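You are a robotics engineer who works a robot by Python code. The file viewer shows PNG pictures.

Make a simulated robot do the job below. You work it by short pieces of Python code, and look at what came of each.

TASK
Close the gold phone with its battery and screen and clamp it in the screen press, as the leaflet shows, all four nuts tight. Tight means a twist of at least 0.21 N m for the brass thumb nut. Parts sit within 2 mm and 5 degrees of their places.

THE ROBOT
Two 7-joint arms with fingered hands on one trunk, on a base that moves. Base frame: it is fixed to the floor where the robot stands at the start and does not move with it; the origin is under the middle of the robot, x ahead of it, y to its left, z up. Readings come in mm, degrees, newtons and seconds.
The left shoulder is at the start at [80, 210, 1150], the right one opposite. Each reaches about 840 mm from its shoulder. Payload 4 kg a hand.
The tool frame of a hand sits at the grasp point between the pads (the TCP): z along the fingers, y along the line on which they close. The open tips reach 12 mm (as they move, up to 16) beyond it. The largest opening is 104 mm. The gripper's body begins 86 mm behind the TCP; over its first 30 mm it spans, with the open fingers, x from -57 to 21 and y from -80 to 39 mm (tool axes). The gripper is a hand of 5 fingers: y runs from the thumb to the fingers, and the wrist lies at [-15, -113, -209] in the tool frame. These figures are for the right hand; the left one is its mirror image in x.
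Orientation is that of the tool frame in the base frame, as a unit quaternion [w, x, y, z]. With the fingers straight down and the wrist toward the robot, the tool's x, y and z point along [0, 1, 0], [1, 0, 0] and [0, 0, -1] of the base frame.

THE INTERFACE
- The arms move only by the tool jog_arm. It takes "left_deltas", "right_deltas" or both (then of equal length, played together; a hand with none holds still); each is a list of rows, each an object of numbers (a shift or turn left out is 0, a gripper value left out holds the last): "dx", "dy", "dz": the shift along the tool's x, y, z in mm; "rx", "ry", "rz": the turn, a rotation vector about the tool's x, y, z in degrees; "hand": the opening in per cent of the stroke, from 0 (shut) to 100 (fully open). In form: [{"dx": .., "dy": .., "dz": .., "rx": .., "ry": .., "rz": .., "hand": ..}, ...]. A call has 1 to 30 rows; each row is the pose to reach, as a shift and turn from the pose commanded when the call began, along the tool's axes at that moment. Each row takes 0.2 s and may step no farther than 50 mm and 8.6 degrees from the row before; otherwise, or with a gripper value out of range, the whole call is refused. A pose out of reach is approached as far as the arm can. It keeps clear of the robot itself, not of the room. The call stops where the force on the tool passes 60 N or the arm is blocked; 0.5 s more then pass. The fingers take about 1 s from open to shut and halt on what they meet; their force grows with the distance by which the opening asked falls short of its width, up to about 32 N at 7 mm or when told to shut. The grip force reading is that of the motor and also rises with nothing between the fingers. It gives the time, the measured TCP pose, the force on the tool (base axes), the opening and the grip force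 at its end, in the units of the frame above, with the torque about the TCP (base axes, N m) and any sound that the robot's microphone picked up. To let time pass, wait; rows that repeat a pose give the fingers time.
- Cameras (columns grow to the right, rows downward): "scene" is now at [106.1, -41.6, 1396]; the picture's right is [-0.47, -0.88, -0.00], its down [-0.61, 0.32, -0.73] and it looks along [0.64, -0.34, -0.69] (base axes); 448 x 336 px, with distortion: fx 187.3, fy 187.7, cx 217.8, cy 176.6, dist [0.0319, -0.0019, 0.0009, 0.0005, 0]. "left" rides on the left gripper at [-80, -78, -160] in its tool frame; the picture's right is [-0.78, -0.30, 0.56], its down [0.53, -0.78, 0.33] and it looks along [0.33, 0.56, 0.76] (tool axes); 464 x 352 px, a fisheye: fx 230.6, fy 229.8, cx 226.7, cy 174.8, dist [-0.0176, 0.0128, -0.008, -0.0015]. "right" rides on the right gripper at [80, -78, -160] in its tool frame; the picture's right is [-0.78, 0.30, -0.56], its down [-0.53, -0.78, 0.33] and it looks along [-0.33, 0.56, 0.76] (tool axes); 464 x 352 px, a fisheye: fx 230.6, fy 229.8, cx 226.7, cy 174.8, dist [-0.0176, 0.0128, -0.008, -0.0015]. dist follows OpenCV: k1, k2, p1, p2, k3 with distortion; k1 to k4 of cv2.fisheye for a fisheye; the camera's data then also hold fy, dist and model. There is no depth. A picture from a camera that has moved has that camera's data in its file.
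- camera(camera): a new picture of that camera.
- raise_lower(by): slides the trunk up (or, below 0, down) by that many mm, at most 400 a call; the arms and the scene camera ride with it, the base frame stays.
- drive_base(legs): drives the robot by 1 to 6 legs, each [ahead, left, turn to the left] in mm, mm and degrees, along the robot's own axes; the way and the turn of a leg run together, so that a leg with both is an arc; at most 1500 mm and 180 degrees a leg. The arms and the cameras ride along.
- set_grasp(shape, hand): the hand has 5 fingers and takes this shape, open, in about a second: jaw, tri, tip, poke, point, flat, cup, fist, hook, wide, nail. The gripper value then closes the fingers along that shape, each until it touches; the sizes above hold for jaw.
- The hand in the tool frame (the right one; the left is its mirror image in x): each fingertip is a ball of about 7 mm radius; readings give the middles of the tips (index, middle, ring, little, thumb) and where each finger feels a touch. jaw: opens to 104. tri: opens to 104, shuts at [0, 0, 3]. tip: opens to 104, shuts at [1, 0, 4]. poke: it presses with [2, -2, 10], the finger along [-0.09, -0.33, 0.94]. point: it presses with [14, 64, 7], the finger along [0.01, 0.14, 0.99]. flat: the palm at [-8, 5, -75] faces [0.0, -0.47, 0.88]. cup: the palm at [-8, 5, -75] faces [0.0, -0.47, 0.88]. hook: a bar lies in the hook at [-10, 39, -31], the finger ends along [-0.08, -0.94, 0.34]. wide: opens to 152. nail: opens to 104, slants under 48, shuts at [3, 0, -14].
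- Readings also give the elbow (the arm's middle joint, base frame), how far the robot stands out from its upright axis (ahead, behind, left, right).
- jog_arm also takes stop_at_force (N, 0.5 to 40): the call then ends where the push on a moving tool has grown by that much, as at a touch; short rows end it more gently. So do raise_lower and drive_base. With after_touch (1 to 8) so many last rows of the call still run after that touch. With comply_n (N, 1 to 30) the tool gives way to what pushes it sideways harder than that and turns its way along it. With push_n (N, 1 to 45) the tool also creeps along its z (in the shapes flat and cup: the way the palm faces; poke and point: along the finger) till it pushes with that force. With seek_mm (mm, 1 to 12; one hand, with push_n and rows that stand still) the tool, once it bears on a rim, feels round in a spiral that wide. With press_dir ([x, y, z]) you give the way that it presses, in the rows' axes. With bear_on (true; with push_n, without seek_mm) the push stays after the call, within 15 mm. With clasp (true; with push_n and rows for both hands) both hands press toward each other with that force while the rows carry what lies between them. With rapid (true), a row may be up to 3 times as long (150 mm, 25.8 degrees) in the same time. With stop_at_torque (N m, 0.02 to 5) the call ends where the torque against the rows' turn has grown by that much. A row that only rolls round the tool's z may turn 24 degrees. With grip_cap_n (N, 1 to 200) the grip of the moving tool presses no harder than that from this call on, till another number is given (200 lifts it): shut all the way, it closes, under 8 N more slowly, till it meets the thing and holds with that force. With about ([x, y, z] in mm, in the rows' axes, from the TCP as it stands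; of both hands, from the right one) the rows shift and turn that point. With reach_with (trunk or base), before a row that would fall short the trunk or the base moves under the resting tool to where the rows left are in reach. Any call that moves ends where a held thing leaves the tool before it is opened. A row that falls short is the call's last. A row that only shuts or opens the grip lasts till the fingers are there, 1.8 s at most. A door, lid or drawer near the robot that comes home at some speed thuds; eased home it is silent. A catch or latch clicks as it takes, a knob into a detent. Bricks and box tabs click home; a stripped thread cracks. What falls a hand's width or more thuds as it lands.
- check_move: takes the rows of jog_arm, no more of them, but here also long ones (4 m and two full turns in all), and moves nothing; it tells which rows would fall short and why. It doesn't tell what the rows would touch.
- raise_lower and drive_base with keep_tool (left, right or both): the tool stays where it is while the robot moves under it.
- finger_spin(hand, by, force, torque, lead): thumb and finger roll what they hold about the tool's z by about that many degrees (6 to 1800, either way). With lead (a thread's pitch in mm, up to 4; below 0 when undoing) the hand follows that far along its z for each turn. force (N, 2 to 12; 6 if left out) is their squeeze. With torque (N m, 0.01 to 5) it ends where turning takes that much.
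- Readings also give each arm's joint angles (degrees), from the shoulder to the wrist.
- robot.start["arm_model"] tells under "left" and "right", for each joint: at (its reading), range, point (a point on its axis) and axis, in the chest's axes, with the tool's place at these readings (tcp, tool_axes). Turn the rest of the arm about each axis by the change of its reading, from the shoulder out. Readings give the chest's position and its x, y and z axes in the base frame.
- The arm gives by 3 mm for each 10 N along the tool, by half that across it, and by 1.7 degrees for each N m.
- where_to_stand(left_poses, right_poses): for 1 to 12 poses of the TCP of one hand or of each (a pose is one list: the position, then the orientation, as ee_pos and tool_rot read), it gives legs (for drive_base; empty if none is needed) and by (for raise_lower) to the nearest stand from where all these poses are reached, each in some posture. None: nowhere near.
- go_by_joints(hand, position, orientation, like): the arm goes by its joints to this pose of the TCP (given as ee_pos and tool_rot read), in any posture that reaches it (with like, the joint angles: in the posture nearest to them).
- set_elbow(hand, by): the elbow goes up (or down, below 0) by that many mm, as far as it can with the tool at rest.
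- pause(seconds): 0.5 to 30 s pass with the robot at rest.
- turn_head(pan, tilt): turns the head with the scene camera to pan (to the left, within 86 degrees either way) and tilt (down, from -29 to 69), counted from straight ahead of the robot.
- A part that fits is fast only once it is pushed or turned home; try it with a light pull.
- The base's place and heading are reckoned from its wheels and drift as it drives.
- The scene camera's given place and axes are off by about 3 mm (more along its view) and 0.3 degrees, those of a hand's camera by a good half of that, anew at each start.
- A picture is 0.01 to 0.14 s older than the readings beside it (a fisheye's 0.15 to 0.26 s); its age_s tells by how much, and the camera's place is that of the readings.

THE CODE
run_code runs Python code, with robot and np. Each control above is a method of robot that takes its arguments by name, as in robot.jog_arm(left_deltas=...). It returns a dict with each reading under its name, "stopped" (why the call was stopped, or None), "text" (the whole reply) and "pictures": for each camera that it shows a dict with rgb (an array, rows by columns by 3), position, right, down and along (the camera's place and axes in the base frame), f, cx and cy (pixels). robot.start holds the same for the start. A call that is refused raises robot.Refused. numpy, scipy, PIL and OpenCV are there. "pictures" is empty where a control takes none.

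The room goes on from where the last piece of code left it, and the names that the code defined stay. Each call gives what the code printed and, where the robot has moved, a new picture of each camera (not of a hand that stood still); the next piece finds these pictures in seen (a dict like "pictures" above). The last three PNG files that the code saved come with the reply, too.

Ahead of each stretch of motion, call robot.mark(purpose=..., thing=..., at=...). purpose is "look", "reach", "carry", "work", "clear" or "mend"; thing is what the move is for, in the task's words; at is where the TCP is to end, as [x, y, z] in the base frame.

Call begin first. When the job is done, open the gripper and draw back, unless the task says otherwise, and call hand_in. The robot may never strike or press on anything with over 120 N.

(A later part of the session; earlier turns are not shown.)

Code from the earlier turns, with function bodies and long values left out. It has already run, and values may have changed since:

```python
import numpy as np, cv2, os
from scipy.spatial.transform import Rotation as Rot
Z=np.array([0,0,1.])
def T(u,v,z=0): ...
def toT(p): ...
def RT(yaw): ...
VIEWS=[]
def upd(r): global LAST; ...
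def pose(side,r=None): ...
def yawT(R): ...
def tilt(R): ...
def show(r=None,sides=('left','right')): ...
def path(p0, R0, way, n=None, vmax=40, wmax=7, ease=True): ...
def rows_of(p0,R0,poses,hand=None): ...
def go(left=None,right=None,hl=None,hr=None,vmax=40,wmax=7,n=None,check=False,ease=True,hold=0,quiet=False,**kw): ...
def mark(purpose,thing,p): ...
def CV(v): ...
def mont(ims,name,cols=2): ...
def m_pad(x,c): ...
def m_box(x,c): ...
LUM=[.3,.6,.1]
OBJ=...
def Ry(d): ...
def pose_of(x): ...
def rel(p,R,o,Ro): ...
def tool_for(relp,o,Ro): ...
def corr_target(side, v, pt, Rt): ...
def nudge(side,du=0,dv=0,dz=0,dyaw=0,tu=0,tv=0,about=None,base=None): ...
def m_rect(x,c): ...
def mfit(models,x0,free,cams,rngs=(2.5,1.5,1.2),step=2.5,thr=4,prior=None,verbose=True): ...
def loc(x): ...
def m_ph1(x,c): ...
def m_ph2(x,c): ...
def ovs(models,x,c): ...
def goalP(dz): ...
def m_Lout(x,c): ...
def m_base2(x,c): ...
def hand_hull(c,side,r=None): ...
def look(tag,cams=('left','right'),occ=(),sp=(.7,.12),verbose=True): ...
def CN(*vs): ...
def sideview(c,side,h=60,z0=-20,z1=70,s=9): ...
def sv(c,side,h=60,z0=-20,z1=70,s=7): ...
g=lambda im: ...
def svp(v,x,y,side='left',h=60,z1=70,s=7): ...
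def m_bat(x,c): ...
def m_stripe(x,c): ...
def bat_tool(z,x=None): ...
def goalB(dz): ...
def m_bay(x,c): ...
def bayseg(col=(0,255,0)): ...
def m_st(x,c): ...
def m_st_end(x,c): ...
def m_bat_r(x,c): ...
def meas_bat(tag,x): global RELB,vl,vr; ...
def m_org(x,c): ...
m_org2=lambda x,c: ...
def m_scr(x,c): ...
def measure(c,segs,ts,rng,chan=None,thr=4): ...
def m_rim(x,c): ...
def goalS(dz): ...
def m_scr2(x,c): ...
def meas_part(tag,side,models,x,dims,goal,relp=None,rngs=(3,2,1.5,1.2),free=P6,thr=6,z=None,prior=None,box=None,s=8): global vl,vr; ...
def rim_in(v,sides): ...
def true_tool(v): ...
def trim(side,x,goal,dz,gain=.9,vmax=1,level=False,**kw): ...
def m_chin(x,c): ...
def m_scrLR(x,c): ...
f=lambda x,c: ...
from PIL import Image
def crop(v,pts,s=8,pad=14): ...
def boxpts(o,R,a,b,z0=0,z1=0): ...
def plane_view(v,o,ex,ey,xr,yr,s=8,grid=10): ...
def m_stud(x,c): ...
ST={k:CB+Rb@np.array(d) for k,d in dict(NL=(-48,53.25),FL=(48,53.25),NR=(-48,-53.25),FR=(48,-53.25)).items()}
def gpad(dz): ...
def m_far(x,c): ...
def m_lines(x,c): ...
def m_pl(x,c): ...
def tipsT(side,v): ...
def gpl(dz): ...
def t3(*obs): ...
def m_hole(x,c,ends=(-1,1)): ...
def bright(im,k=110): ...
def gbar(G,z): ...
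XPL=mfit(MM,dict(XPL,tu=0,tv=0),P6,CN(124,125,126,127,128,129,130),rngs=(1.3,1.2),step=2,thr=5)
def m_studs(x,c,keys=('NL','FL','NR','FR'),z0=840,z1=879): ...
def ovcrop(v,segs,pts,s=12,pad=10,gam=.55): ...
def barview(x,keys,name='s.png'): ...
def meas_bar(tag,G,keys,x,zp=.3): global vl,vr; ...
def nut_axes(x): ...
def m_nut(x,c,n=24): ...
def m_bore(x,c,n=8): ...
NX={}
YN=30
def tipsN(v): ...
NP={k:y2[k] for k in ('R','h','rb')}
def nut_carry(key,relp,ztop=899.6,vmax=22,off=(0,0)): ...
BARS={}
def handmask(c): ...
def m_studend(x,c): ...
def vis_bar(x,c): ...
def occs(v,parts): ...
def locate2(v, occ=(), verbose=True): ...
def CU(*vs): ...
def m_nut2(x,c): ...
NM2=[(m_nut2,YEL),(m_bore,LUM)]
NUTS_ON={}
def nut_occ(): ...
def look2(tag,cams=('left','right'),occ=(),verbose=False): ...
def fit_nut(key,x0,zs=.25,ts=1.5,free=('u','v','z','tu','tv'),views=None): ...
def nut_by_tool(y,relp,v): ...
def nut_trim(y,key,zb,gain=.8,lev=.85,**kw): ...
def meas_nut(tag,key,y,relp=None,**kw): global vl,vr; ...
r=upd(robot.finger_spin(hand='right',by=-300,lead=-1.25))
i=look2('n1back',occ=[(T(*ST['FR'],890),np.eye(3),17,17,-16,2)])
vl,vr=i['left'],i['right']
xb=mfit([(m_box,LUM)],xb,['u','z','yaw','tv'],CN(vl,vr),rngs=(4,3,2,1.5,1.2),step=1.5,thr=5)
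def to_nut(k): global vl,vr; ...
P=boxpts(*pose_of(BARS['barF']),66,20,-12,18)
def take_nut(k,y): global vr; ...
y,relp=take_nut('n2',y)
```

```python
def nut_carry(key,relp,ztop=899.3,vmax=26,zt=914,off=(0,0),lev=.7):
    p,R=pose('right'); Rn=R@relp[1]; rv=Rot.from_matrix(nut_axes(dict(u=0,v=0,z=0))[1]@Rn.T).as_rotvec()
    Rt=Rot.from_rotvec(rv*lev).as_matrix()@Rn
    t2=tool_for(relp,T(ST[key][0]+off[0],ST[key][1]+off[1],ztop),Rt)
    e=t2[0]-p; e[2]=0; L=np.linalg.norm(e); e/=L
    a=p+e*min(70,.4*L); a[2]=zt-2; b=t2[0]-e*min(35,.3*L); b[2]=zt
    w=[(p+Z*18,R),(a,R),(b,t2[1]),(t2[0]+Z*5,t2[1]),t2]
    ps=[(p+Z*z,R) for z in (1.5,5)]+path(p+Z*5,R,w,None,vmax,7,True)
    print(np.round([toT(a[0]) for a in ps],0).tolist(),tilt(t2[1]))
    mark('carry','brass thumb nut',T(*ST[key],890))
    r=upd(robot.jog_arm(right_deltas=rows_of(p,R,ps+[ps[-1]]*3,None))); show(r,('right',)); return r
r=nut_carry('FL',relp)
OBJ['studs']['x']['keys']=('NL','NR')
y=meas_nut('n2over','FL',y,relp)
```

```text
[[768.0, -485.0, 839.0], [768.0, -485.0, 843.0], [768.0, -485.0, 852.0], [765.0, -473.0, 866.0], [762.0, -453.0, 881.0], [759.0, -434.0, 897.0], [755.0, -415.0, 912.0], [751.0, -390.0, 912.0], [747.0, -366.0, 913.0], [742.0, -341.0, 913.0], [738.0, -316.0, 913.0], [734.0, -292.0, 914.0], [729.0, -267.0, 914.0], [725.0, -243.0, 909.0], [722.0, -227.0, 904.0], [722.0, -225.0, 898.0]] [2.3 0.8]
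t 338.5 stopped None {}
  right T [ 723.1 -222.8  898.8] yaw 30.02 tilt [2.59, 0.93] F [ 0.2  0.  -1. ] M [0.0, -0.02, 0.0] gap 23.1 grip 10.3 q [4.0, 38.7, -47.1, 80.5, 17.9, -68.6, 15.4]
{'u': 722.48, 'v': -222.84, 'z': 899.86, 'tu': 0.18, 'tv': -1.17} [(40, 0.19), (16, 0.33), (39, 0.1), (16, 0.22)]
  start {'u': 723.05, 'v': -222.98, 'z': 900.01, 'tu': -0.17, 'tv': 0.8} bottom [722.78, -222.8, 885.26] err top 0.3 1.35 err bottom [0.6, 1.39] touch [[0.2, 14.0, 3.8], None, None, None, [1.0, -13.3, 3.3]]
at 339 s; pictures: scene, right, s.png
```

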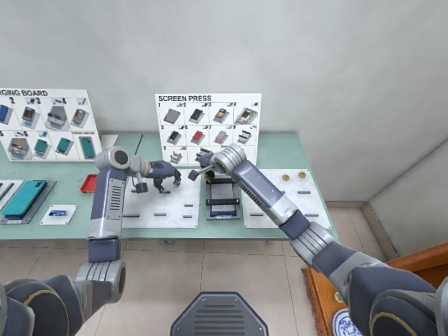

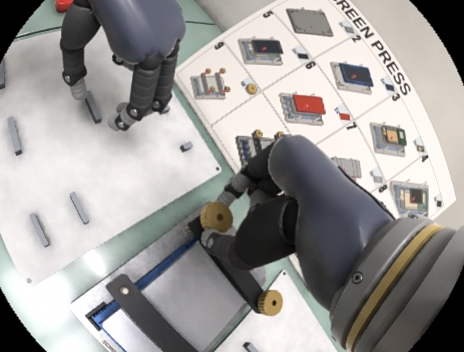

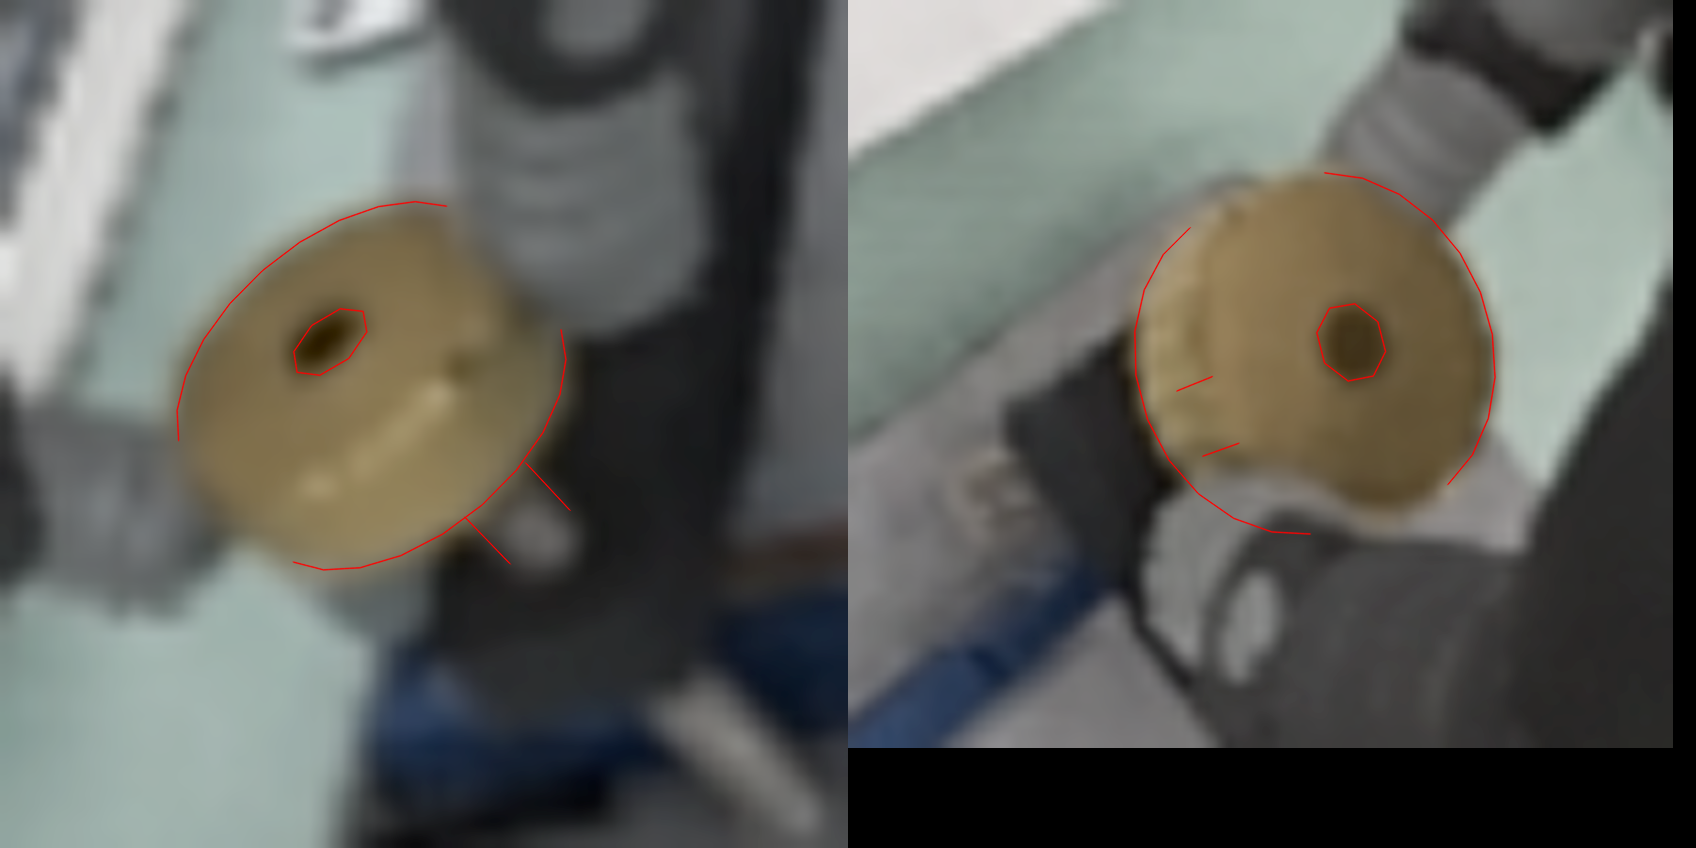

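```python
r=nut_trim(y,'FL',881.5,gain=.75,lev=.6)
y=meas_nut('n2low','FL',y)
```

```text
t 340.2 stopped None {}
  right T [ 722.7 -225.   894.6] yaw 30.02 tilt [1.68, 0.6] F [-0.4  0.3 -0.4] M [-0.02, 0.02, -0.01] gap 24.7 grip 10.1 q [3.8, 38.9, -47.0, 79.7, 18.3, -68.8, 15.2]
{'u': 722.51, 'v': -223.77, 'z': 895.79, 'tu': -1.4, 'tv': 0.26} [(40, 0.16), (16, 0.32), (38, 0.13), (16, 0.22)]
  start {'u': 722.26, 'v': -223.81, 'z': 895.6, 'tu': -0.19, 'tv': -0.53} bottom [722.44, -224.13, 881.19] err top 0.33 0.42 err bottom [0.26, 0.06] touch [[-0.5, 14.1, 3.9], None, None, None, [-0.1, -13.9, 2.9]]
at 340 s; pictures: scene, right, s.png
```

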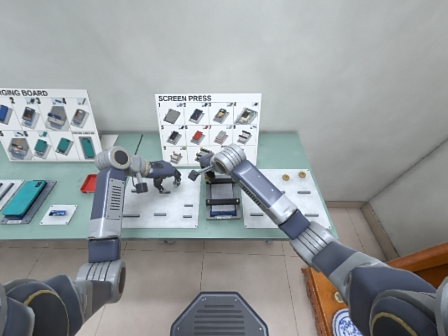

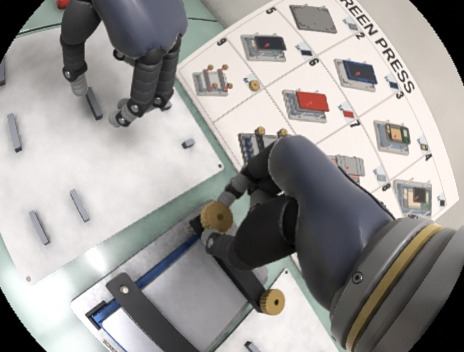

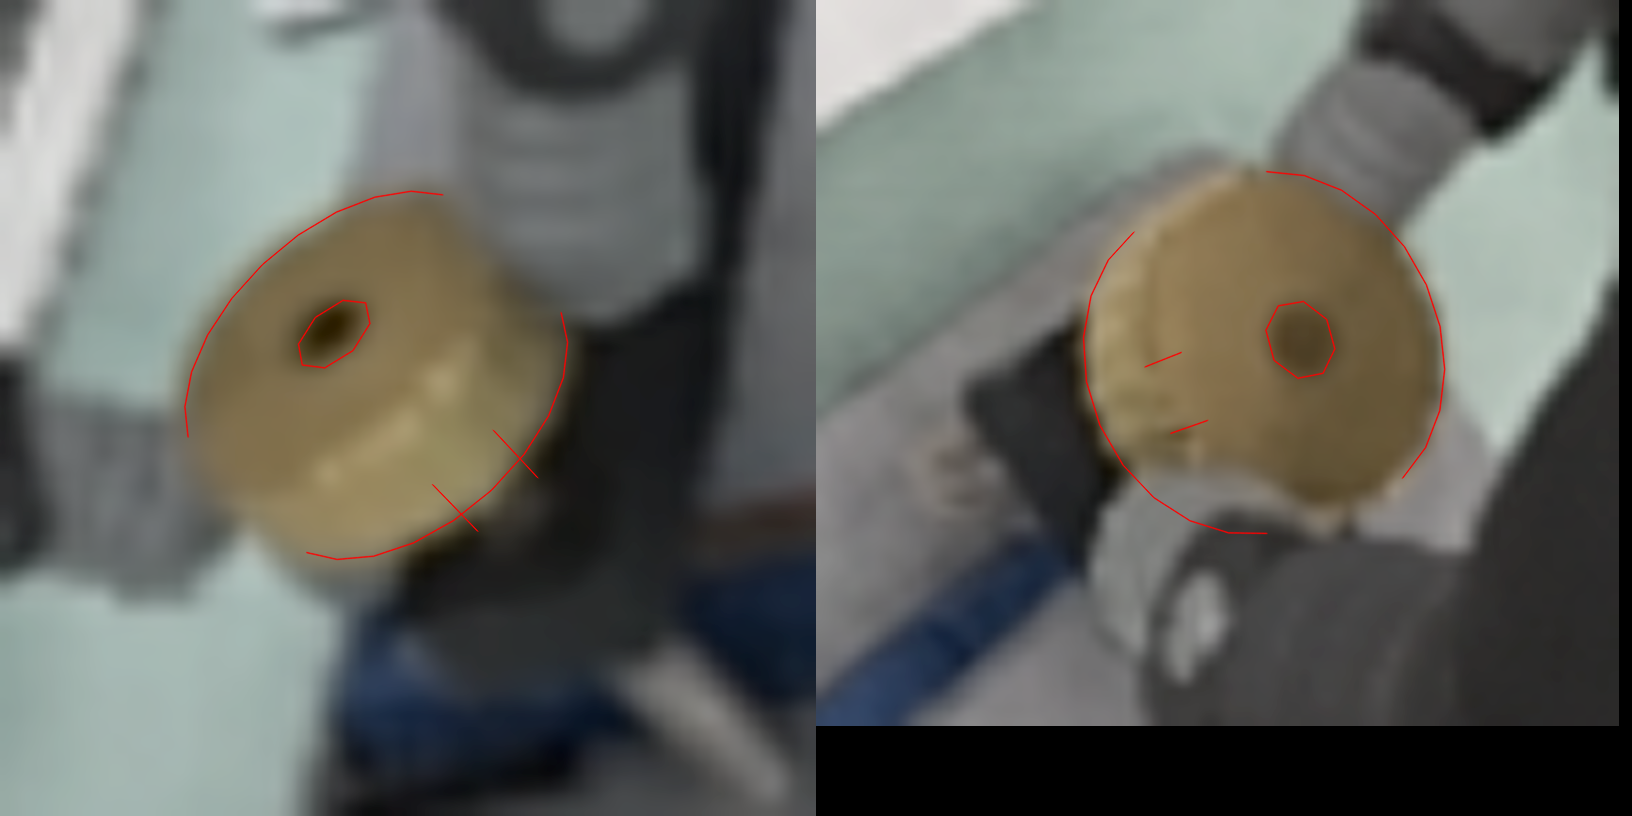

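```python
def nut_push(y,key,tag,gain=.6):
    p,R=pose('right'); o,Rn=nut_axes(y); b=toT((o-Rn[:,2]*8)*10)/10
    q=nudge('right',gain*(ST[key][0]-b[0]),gain*(ST[key][1]-b[1]),-1.2)
    r=upd(robot.jog_arm(right_deltas=rows_of(p,R,[q]*7,None),push_n=3)); show(r,('right',))
    return meas_nut(tag,key,y,zs=.5)
y=nut_push(y,'FL','n2on')
```

```text
t 341.8 stopped None {}
  right T [ 722.5 -225.3  888.2] yaw 30.02 tilt [1.68, 0.6] F [-1.  -1.   3.3] M [-0.01, 0.01, -0.02] gap 25.3 grip 10.2 q [3.9, 38.4, -47.0, 79.2, 18.1, -67.9, 15.0]
{'u': 721.94, 'v': -224.13, 'z': 891.96, 'tu': -1.48, 'tv': 0.61} [(40, 0.18), (16, 0.28), (38, 0.1), (16, 0.34)]
  start {'u': 722.5, 'v': -224.01, 'z': 890.86, 'tu': -1.38, 'tv': 0.24} bottom [721.79, -224.51, 877.37] err top -0.23 0.06 err bottom [-0.39, -0.32] touch [[0.3, 13.2, 3.1], None, None, None, [0.1, -14.4, 2.8]]
at 342 s; pictures: scene, right, s.png
```

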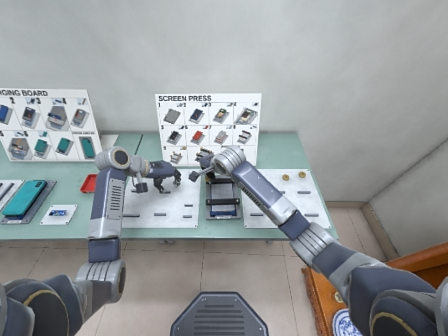

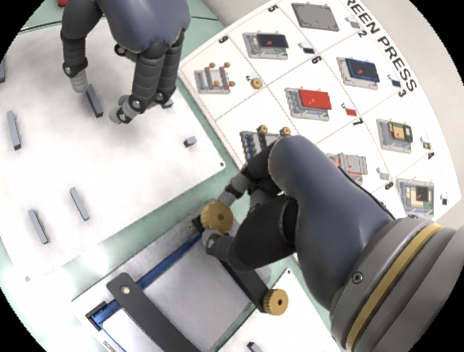

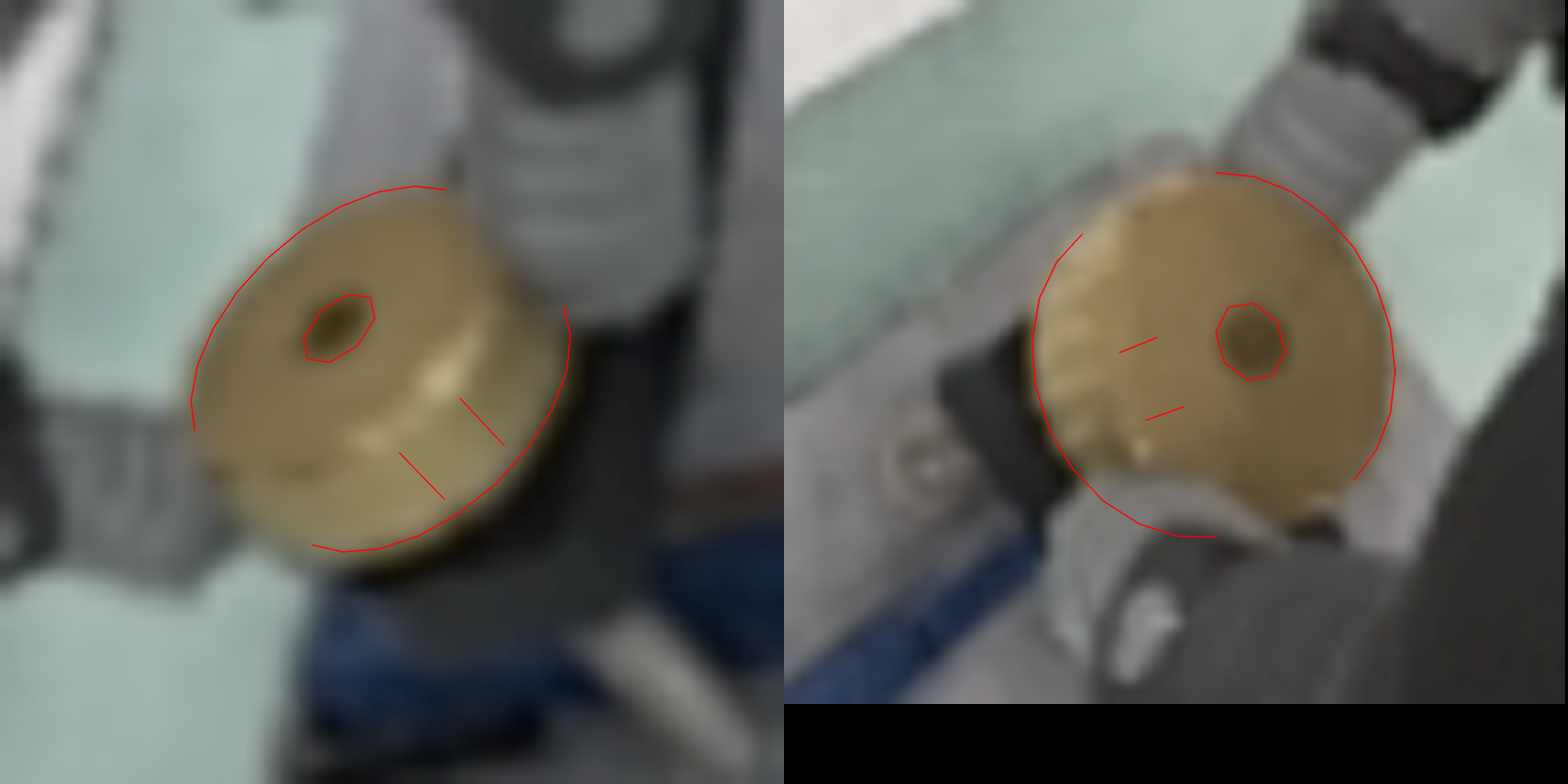

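```python
def spin(key,tag,**kw):
    global vl,vr
    mark('work','brass thumb nut',T(*ST[key],886))
    r=upd(robot.finger_spin(hand='right',**kw)); show(r,('right',))
    print([l for l in r['text'].split('\n') if not l.startswith(('left_','right_','chest','trunk','robot','stands','head','time'))])
    NUTS_ON.setdefault(key,889)
    i=look2(tag); vl,vr=i['left'],i['right']
    yy=fit_nut(key,dict(y,u=ST[key][0],v=ST[key][1],z=888.3,tu=0,tv=0),zs=2,free=('u','v','z')); tipsN(vr); NUTS_ON[key]=yy['z']
    Image.fromarray(ovcrop(vl,m_box(BARS['barF'],CV(vl))+m_box(BARS['barN'],CV(vl))+m_pad(XPL,0),boxpts(*gpl(0),90,66,-25,25),7,gam=.7)).save('s2.png')
    return yy
y=spin('FL','n2spun',by=1300,lead=1.0,torque=0.06)
```

```text
t 389.5 stopped the twist at the wrist rose to the torque asked for {}
  right T [ 723.  -224.8  885.8] yaw 30.02 tilt [1.68, 0.6] F [ 0.  -0.2 -0.1] M [0.0, -0.01, 0.01] gap 33.1 grip 0.1 q [3.8, 38.1, -47.1, 78.8, 17.9, -67.3, 15.0]
['fingers rolled: 970.0', 'strokes: 24', 'stopped: the twist at the wrist rose to the torque asked for']
{'u': 722.07, 'v': -224.17, 'z': 888.49, 'tu': 0.0, 'tv': 0.0} [(40, 0.22), (16, 0.24), (44, 0.11), (16, 0.36)]
  start {'u': 722.18, 'v': -224.19, 'z': 888.3} bottom [722.07, -224.17, 873.89] err top -0.11 0.02 err bottom [-0.11, 0.02] touch None
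  tool [ 723.1 -224.2  885.8] tips [array([ 742.8, -212.6,  882.4]), array([ 702.5, -236.5,  881.8])] mid [ 722.6 -224.5  882.1] None
at 389 s; pictures: scene, right, s.png, s2.png
```

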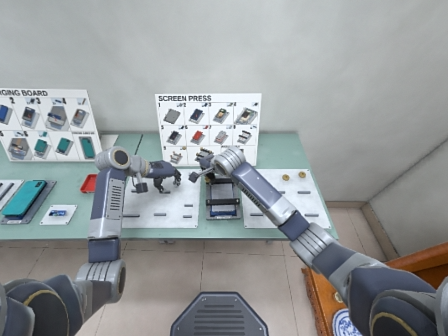

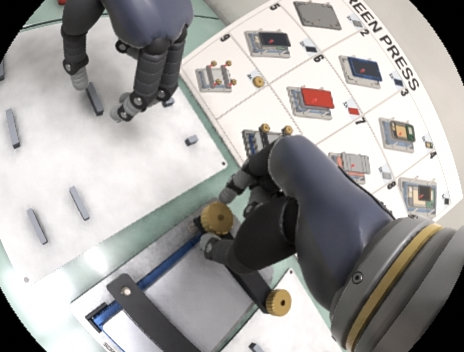

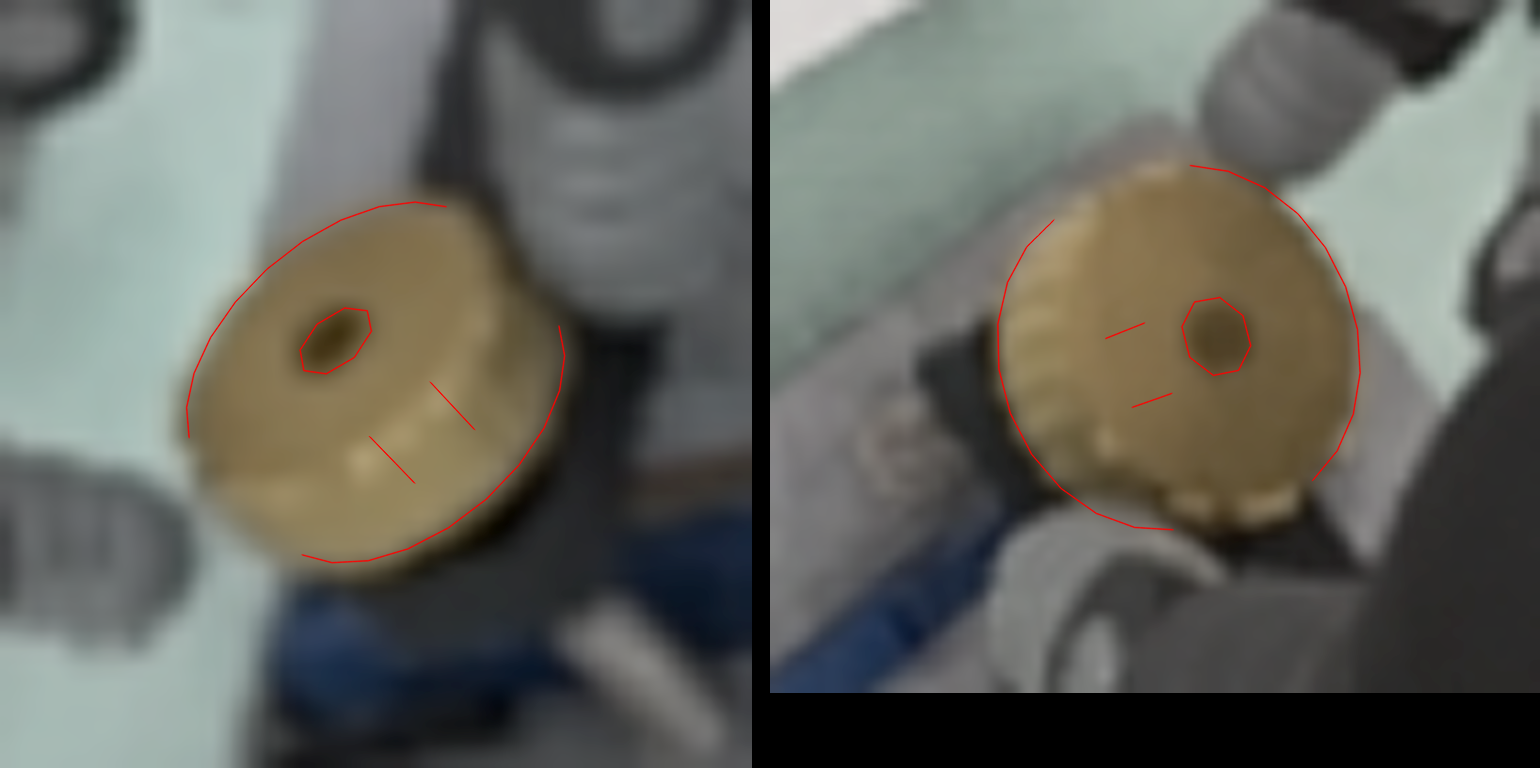

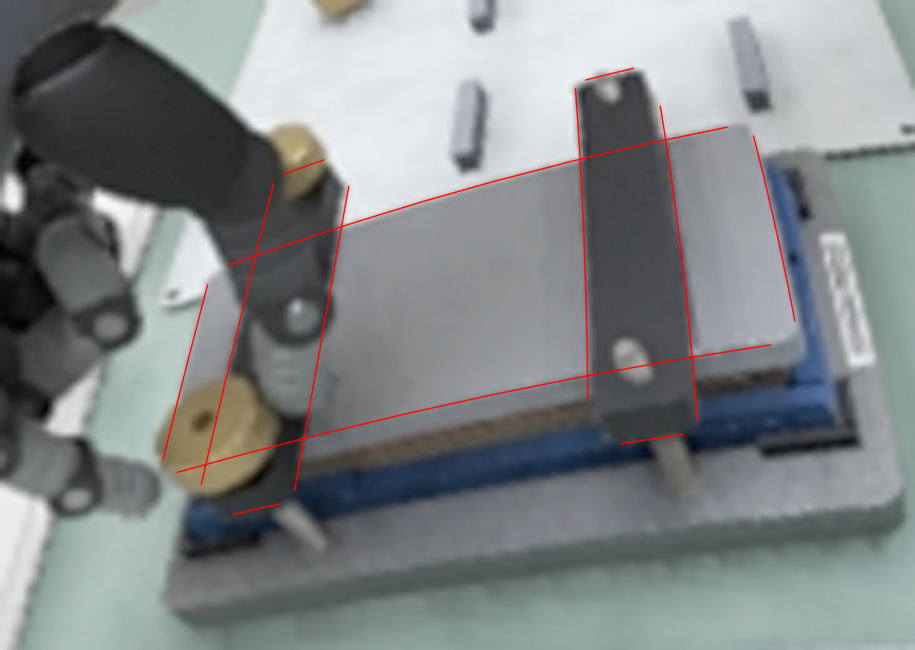

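```python
y=to_nut('n3')
y,relp=take_nut('n3',y)
```

```text
[([723.0, -225.0, 895.0], 30), ([725.0, -238.0, 906.0], 30), ([728.0, -263.0, 909.0], 30), ([732.0, -289.0, 908.0], 30), ([735.0, -314.0, 907.0], 30), ([739.0, -340.0, 906.0], 30), ([742.0, -366.0, 905.0], 30), ([746.0, -391.0, 904.0], 30), ([749.0, -417.0, 903.0], 30), ([753.0, -443.0, 902.0], 30), ([756.0, -468.0, 902.0], 30), ([760.0, -494.0, 901.0], 30), ([763.0, -518.0, 895.0], 30), ([766.0, -541.0, 882.0], 30), ([768.0, -551.0, 870.0], 30), ([768.0, -553.0, 862.0], 30)]
t 393.8 stopped None {}
  right T [ 767.5 -552.8  861.2] yaw 30.17 tilt [0.25, 0.26] F [-0.1 -0.4 -0.1] M [-0.02, 0.0, 0.0] gap 39.7 grip 0.0 q [39.9, 39.4, -36.4, 67.5, 44.9, -69.9, -38.1]
  tool [ 766.9 -554.2  861.7] tips [array([ 788.8, -540.5,  858.1]), array([ 742.2, -568.4,  858.5])] mid [ 765.5 -554.5  858.3] None
{'u': 767.54, 'v': -552.94, 'z': 839.6, 'tu': 0.0, 'tv': 0.0} [(47, 0.17), (16, 0.15)]
t 395.4 stopped None {}
  right T [ 767.8 -552.2  837. ] yaw 30.27 tilt [-0.42, 0.19] F [-0.3  0.5 -0.4] M [0.02, -0.01, 0.02] gap 39.7 grip 0.0 q [39.0, 38.5, -36.3, 64.0, 44.9, -67.0, -40.0]
  tool [ 767.8 -552.1  838.9] tips [array([ 789.6, -538.3,  835.1]), array([ 743.1, -566.3,  836. ])] mid [ 766.4 -552.3  835.6] None
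{'u': 767.63, 'v': -553.1, 'z': 839.6, 'tu': 0.0, 'tv': 0.0} [(45, 0.11), (16, 0.16)]
  offset in tool [-0.8 -0.2  0.4]
t 397.5 stopped None {}
  right T [ 767.9 -552.3  837.4] yaw 30.27 tilt [-0.31, 0.15] F [ 0.1 -0.7  0.5] M [-0.02, -0.03, -0.01] gap 24.3 grip 10.3 q [39.0, 38.5, -36.3, 64.1, 44.9, -67.0, -40.0]
[[-0.3, 17.3, 4.8], [-9.0, -3.9, -56.1], [-23.8, -6.9, -62.2], [-36.1, -6.3, -67.8], [0.2, -20.5, 3.3]] [[0.9, 13.3, 4.4], None, None, None, [-1.3, -15.3, 2.5]]
{'u': 767.83, 'v': -553.12, 'z': 839.6, 'tu': -1.76, 'tv': 3.51} [(37, 0.08), (16, 0.13)]
[-0.8 -0.6 -1.4]
at 398 s; pictures: scene, right, s.png
```

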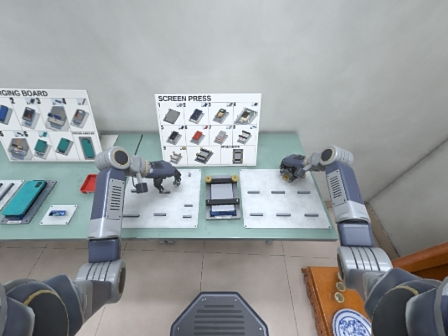

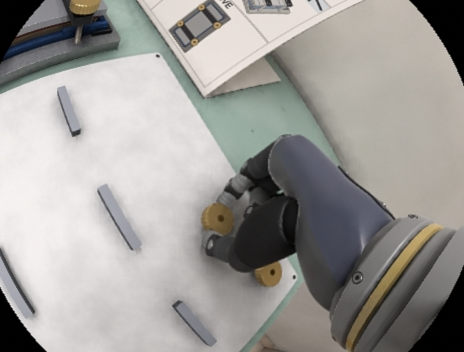

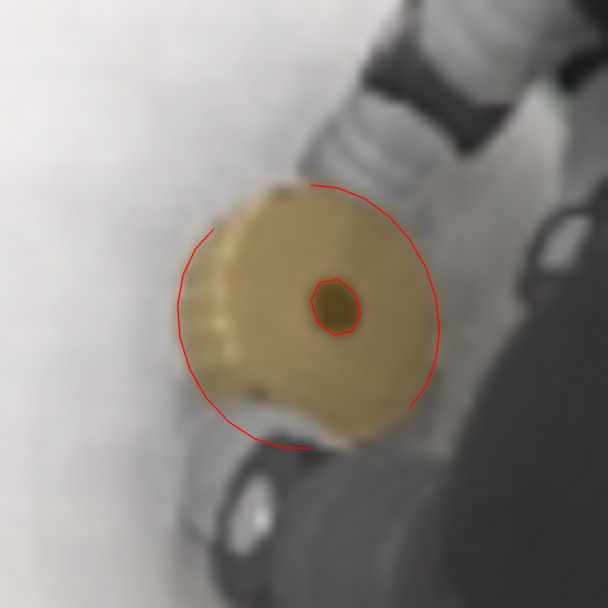

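```python
r=nut_carry('NR',relp,zt=908,lev=.6,off=(0,-.6))
OBJ['studs']['x']['keys']=('NL',)
y=meas_nut('n3over','NR',y,relp)
```

```text
[[768.0, -552.0, 839.0], [768.0, -552.0, 842.0], [768.0, -552.0, 851.0], [762.0, -542.0, 864.0], [751.0, -526.0, 878.0], [741.0, -509.0, 892.0], [730.0, -493.0, 906.0], [718.0, -472.0, 906.0], [705.0, -452.0, 907.0], [692.0, -432.0, 907.0], [679.0, -411.0, 907.0], [666.0, -391.0, 908.0], [654.0, -370.0, 908.0], [641.0, -350.0, 906.0], [632.0, -336.0, 903.0], [631.0, -334.0, 898.0]] [1.8 1.3]
t 402.0 stopped None {}
  right T [ 634.  -333.7  896.8] yaw 29.86 tilt [1.82, 0.91] F [ 0.9  0.1 -1.1] M [0.0, -0.01, 0.0] gap 24.2 grip 10.4 q [28.7, 14.9, -49.4, 107.8, 15.2, -77.9, -3.7]
{'u': 632.43, 'v': -332.42, 'z': 899.28, 'tu': -2.01, 'tv': 1.4} [(25, 0.3), (14, 0.11), (37, 0.18), (16, 0.21)]
  start {'u': 632.87, 'v': -332.55, 'z': 899.38, 'tu': -1.08, 'tv': 1.38} bottom [632.07, -332.93, 884.69] err top 1.71 2.19 err bottom [1.35, 1.68] touch [[1.3, 13.1, 4.1], None, None, None, [-0.5, -15.1, 2.9]]
at 402 s; pictures: scene, right, s.png
```

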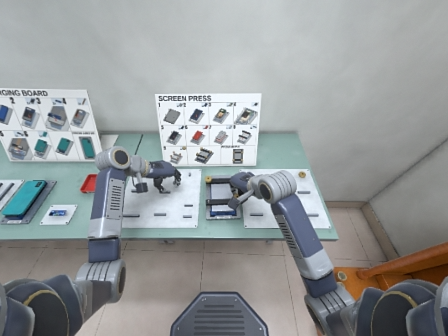

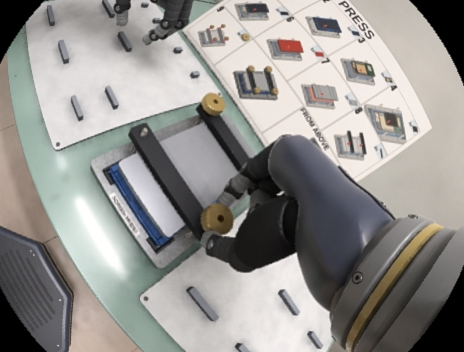

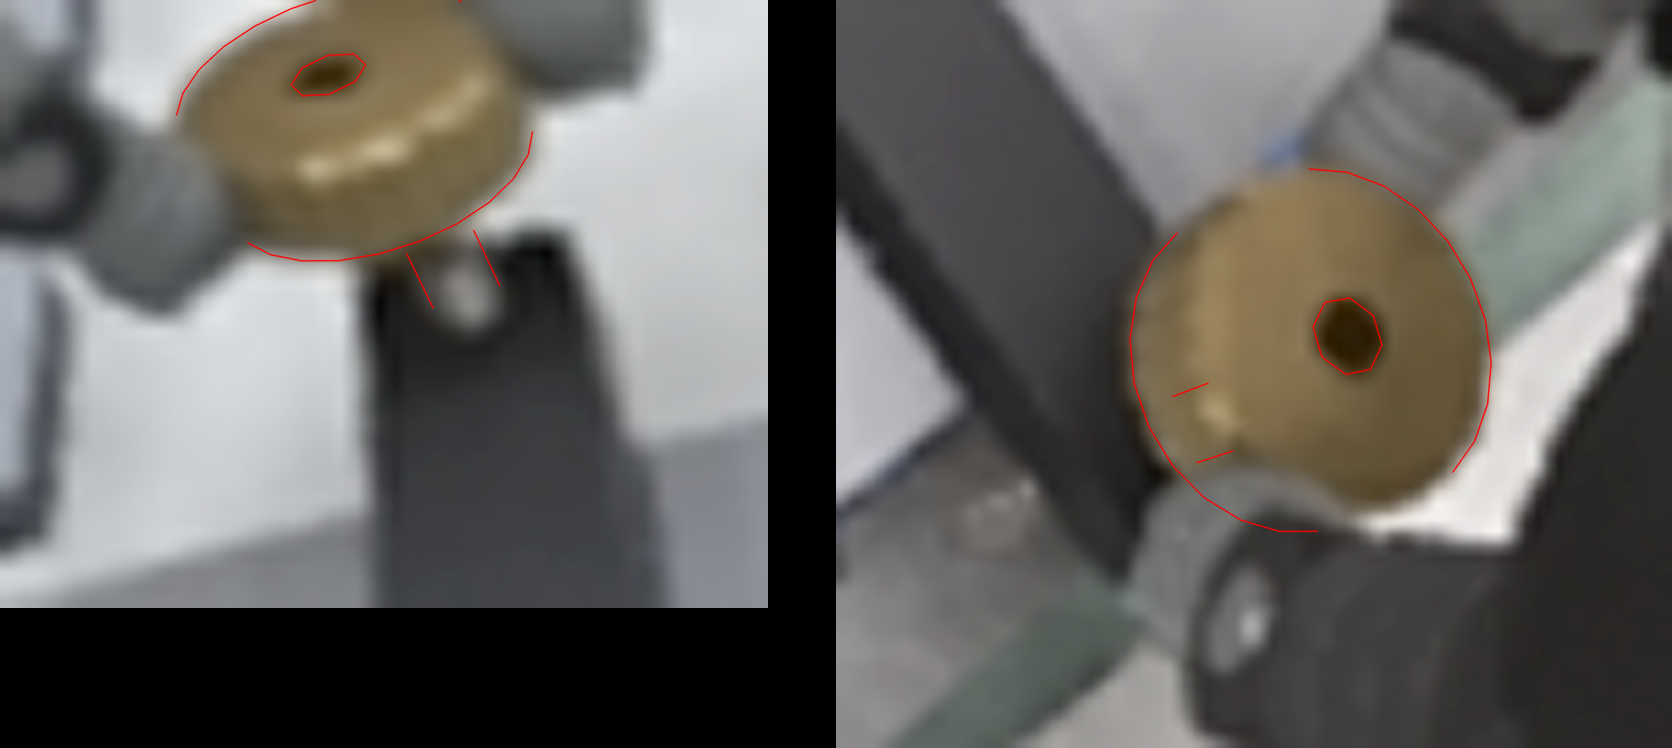

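```python
r=nut_trim(y,'NR',881.5,gain=.75,lev=.4)
y=meas_nut('n3low','NR',y)
```

```text
t 403.7 stopped None {}
  right T [ 631.8 -335.1  894.8] yaw 29.68 tilt [2.16, 1.89] F [-0.3  0.2 -0.8] M [-0.03, 0.01, -0.01] gap 24.2 grip 9.7 q [29.8, 13.3, -49.1, 107.9, 15.7, -76.5, -5.3]
{'u': 631.41, 'v': -335.21, 'z': 895.67, 'tu': -0.61, 'tv': 0.93} [(27, 0.34), (16, 0.08), (36, 0.17), (16, 0.12)]
  start {'u': 631.87, 'v': -334.81, 'z': 895.84, 'tu': -0.99, 'tv': 1.03} bottom [631.17, -335.37, 881.08] err top 0.69 -0.6 err bottom [0.45, -0.76] touch [[0.5, 11.2, 4.6], None, None, None, [-1.3, -14.5, 3.0]]
at 404 s; pictures: scene, s.png
```

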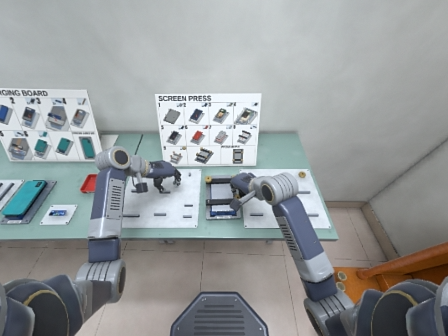

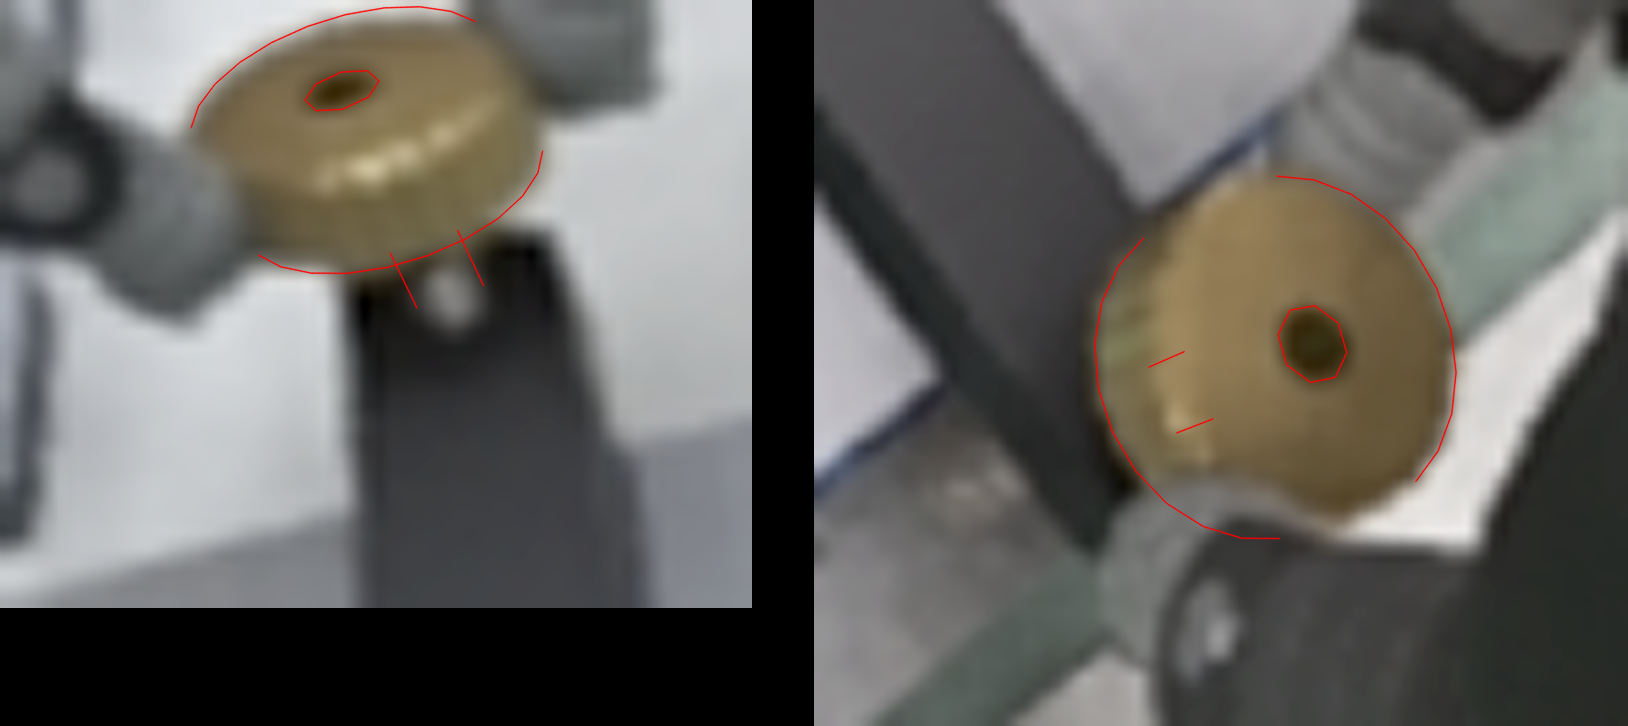

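```python
y=nut_push(y,'NR','n3on',gain=.8)
```

```text
t 405.3 stopped None {}
  right T [ 631.5 -334.3  890.1] yaw 29.68 tilt [2.16, 1.89] F [ 0.3 -1.1  2.6] M [-0.02, 0.03, 0.0] gap 23.7 grip 9.8 q [29.9, 12.6, -49.1, 107.5, 15.2, -75.7, -5.8]
{'u': 631.03, 'v': -334.65, 'z': 891.59, 'tu': 0.07, 'tv': 0.96} [(34, 0.22), (16, 0.2), (36, 0.18), (16, 0.25)]
  start {'u': 630.53, 'v': -334.47, 'z': 891.32, 'tu': -0.71, 'tv': 0.83} bottom [630.78, -334.63, 876.99] err top 0.31 -0.03 err bottom [0.06, -0.02] touch [[1.3, 11.7, 4.4], None, None, None, [-1.7, -15.6, 3.3]]
at 405 s; pictures: scene, right, s.png
```

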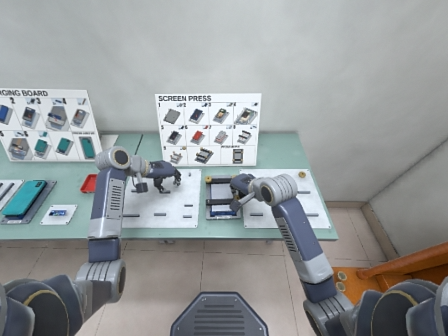

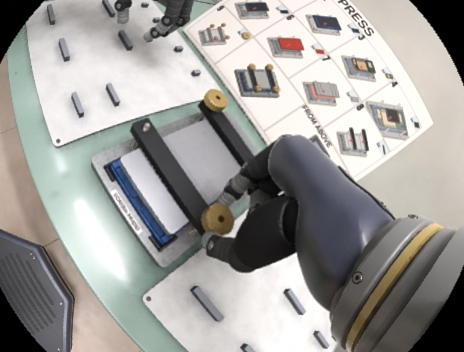

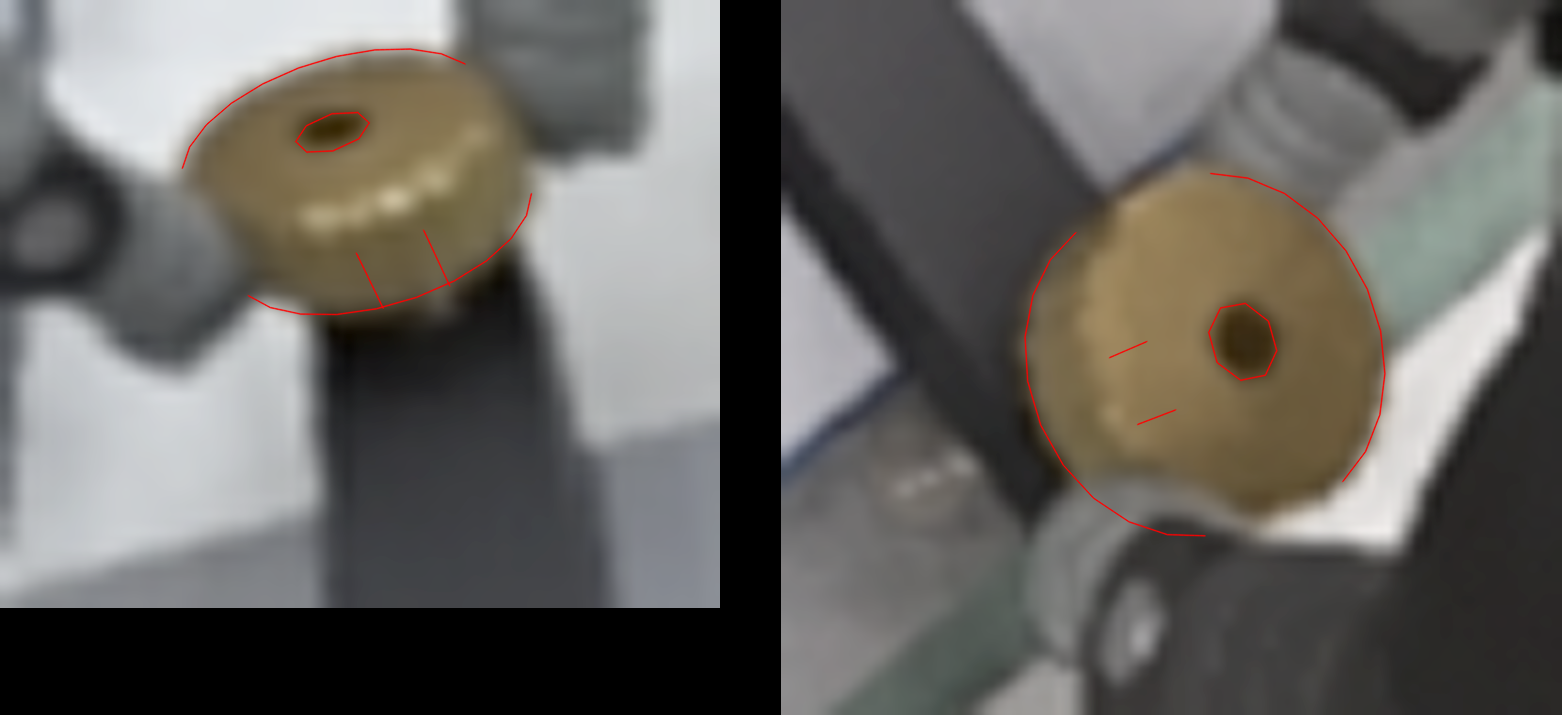

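```python
y=spin('NR','n3spun',by=780,lead=1.0,torque=0.06)
```

```text
t 443.3 stopped None {}
  right T [ 632.2 -333.6  886.6] yaw 29.68 tilt [2.16, 1.89] F [-1.   0.4  0.3] M [0.01, -0.01, 0.01] gap 31.0 grip 0.0 q [30.0, 12.2, -49.1, 107.3, 15.1, -75.3, -6.1]
['fingers rolled: 778.0', 'strokes: 19']
{'u': 630.97, 'v': -334.76, 'z': 888.63, 'tu': 0.0, 'tv': 0.0} [(40, 0.28), (16, 0.22), (45, 0.09), (16, 0.27)]
  start {'u': 630.72, 'v': -334.61, 'z': 888.3} bottom [630.97, -334.76, 874.03] err top 0.25 -0.15 err bottom [0.25, -0.15] touch None
  tool [ 631.6 -333.   887.7] tips [array([ 648. , -317.8,  884.6]), array([ 614.7, -350.2,  883.1])] mid [ 631.3 -334.   883.9] None
at 443 s; pictures: scene, right, s.png, s2.png
```

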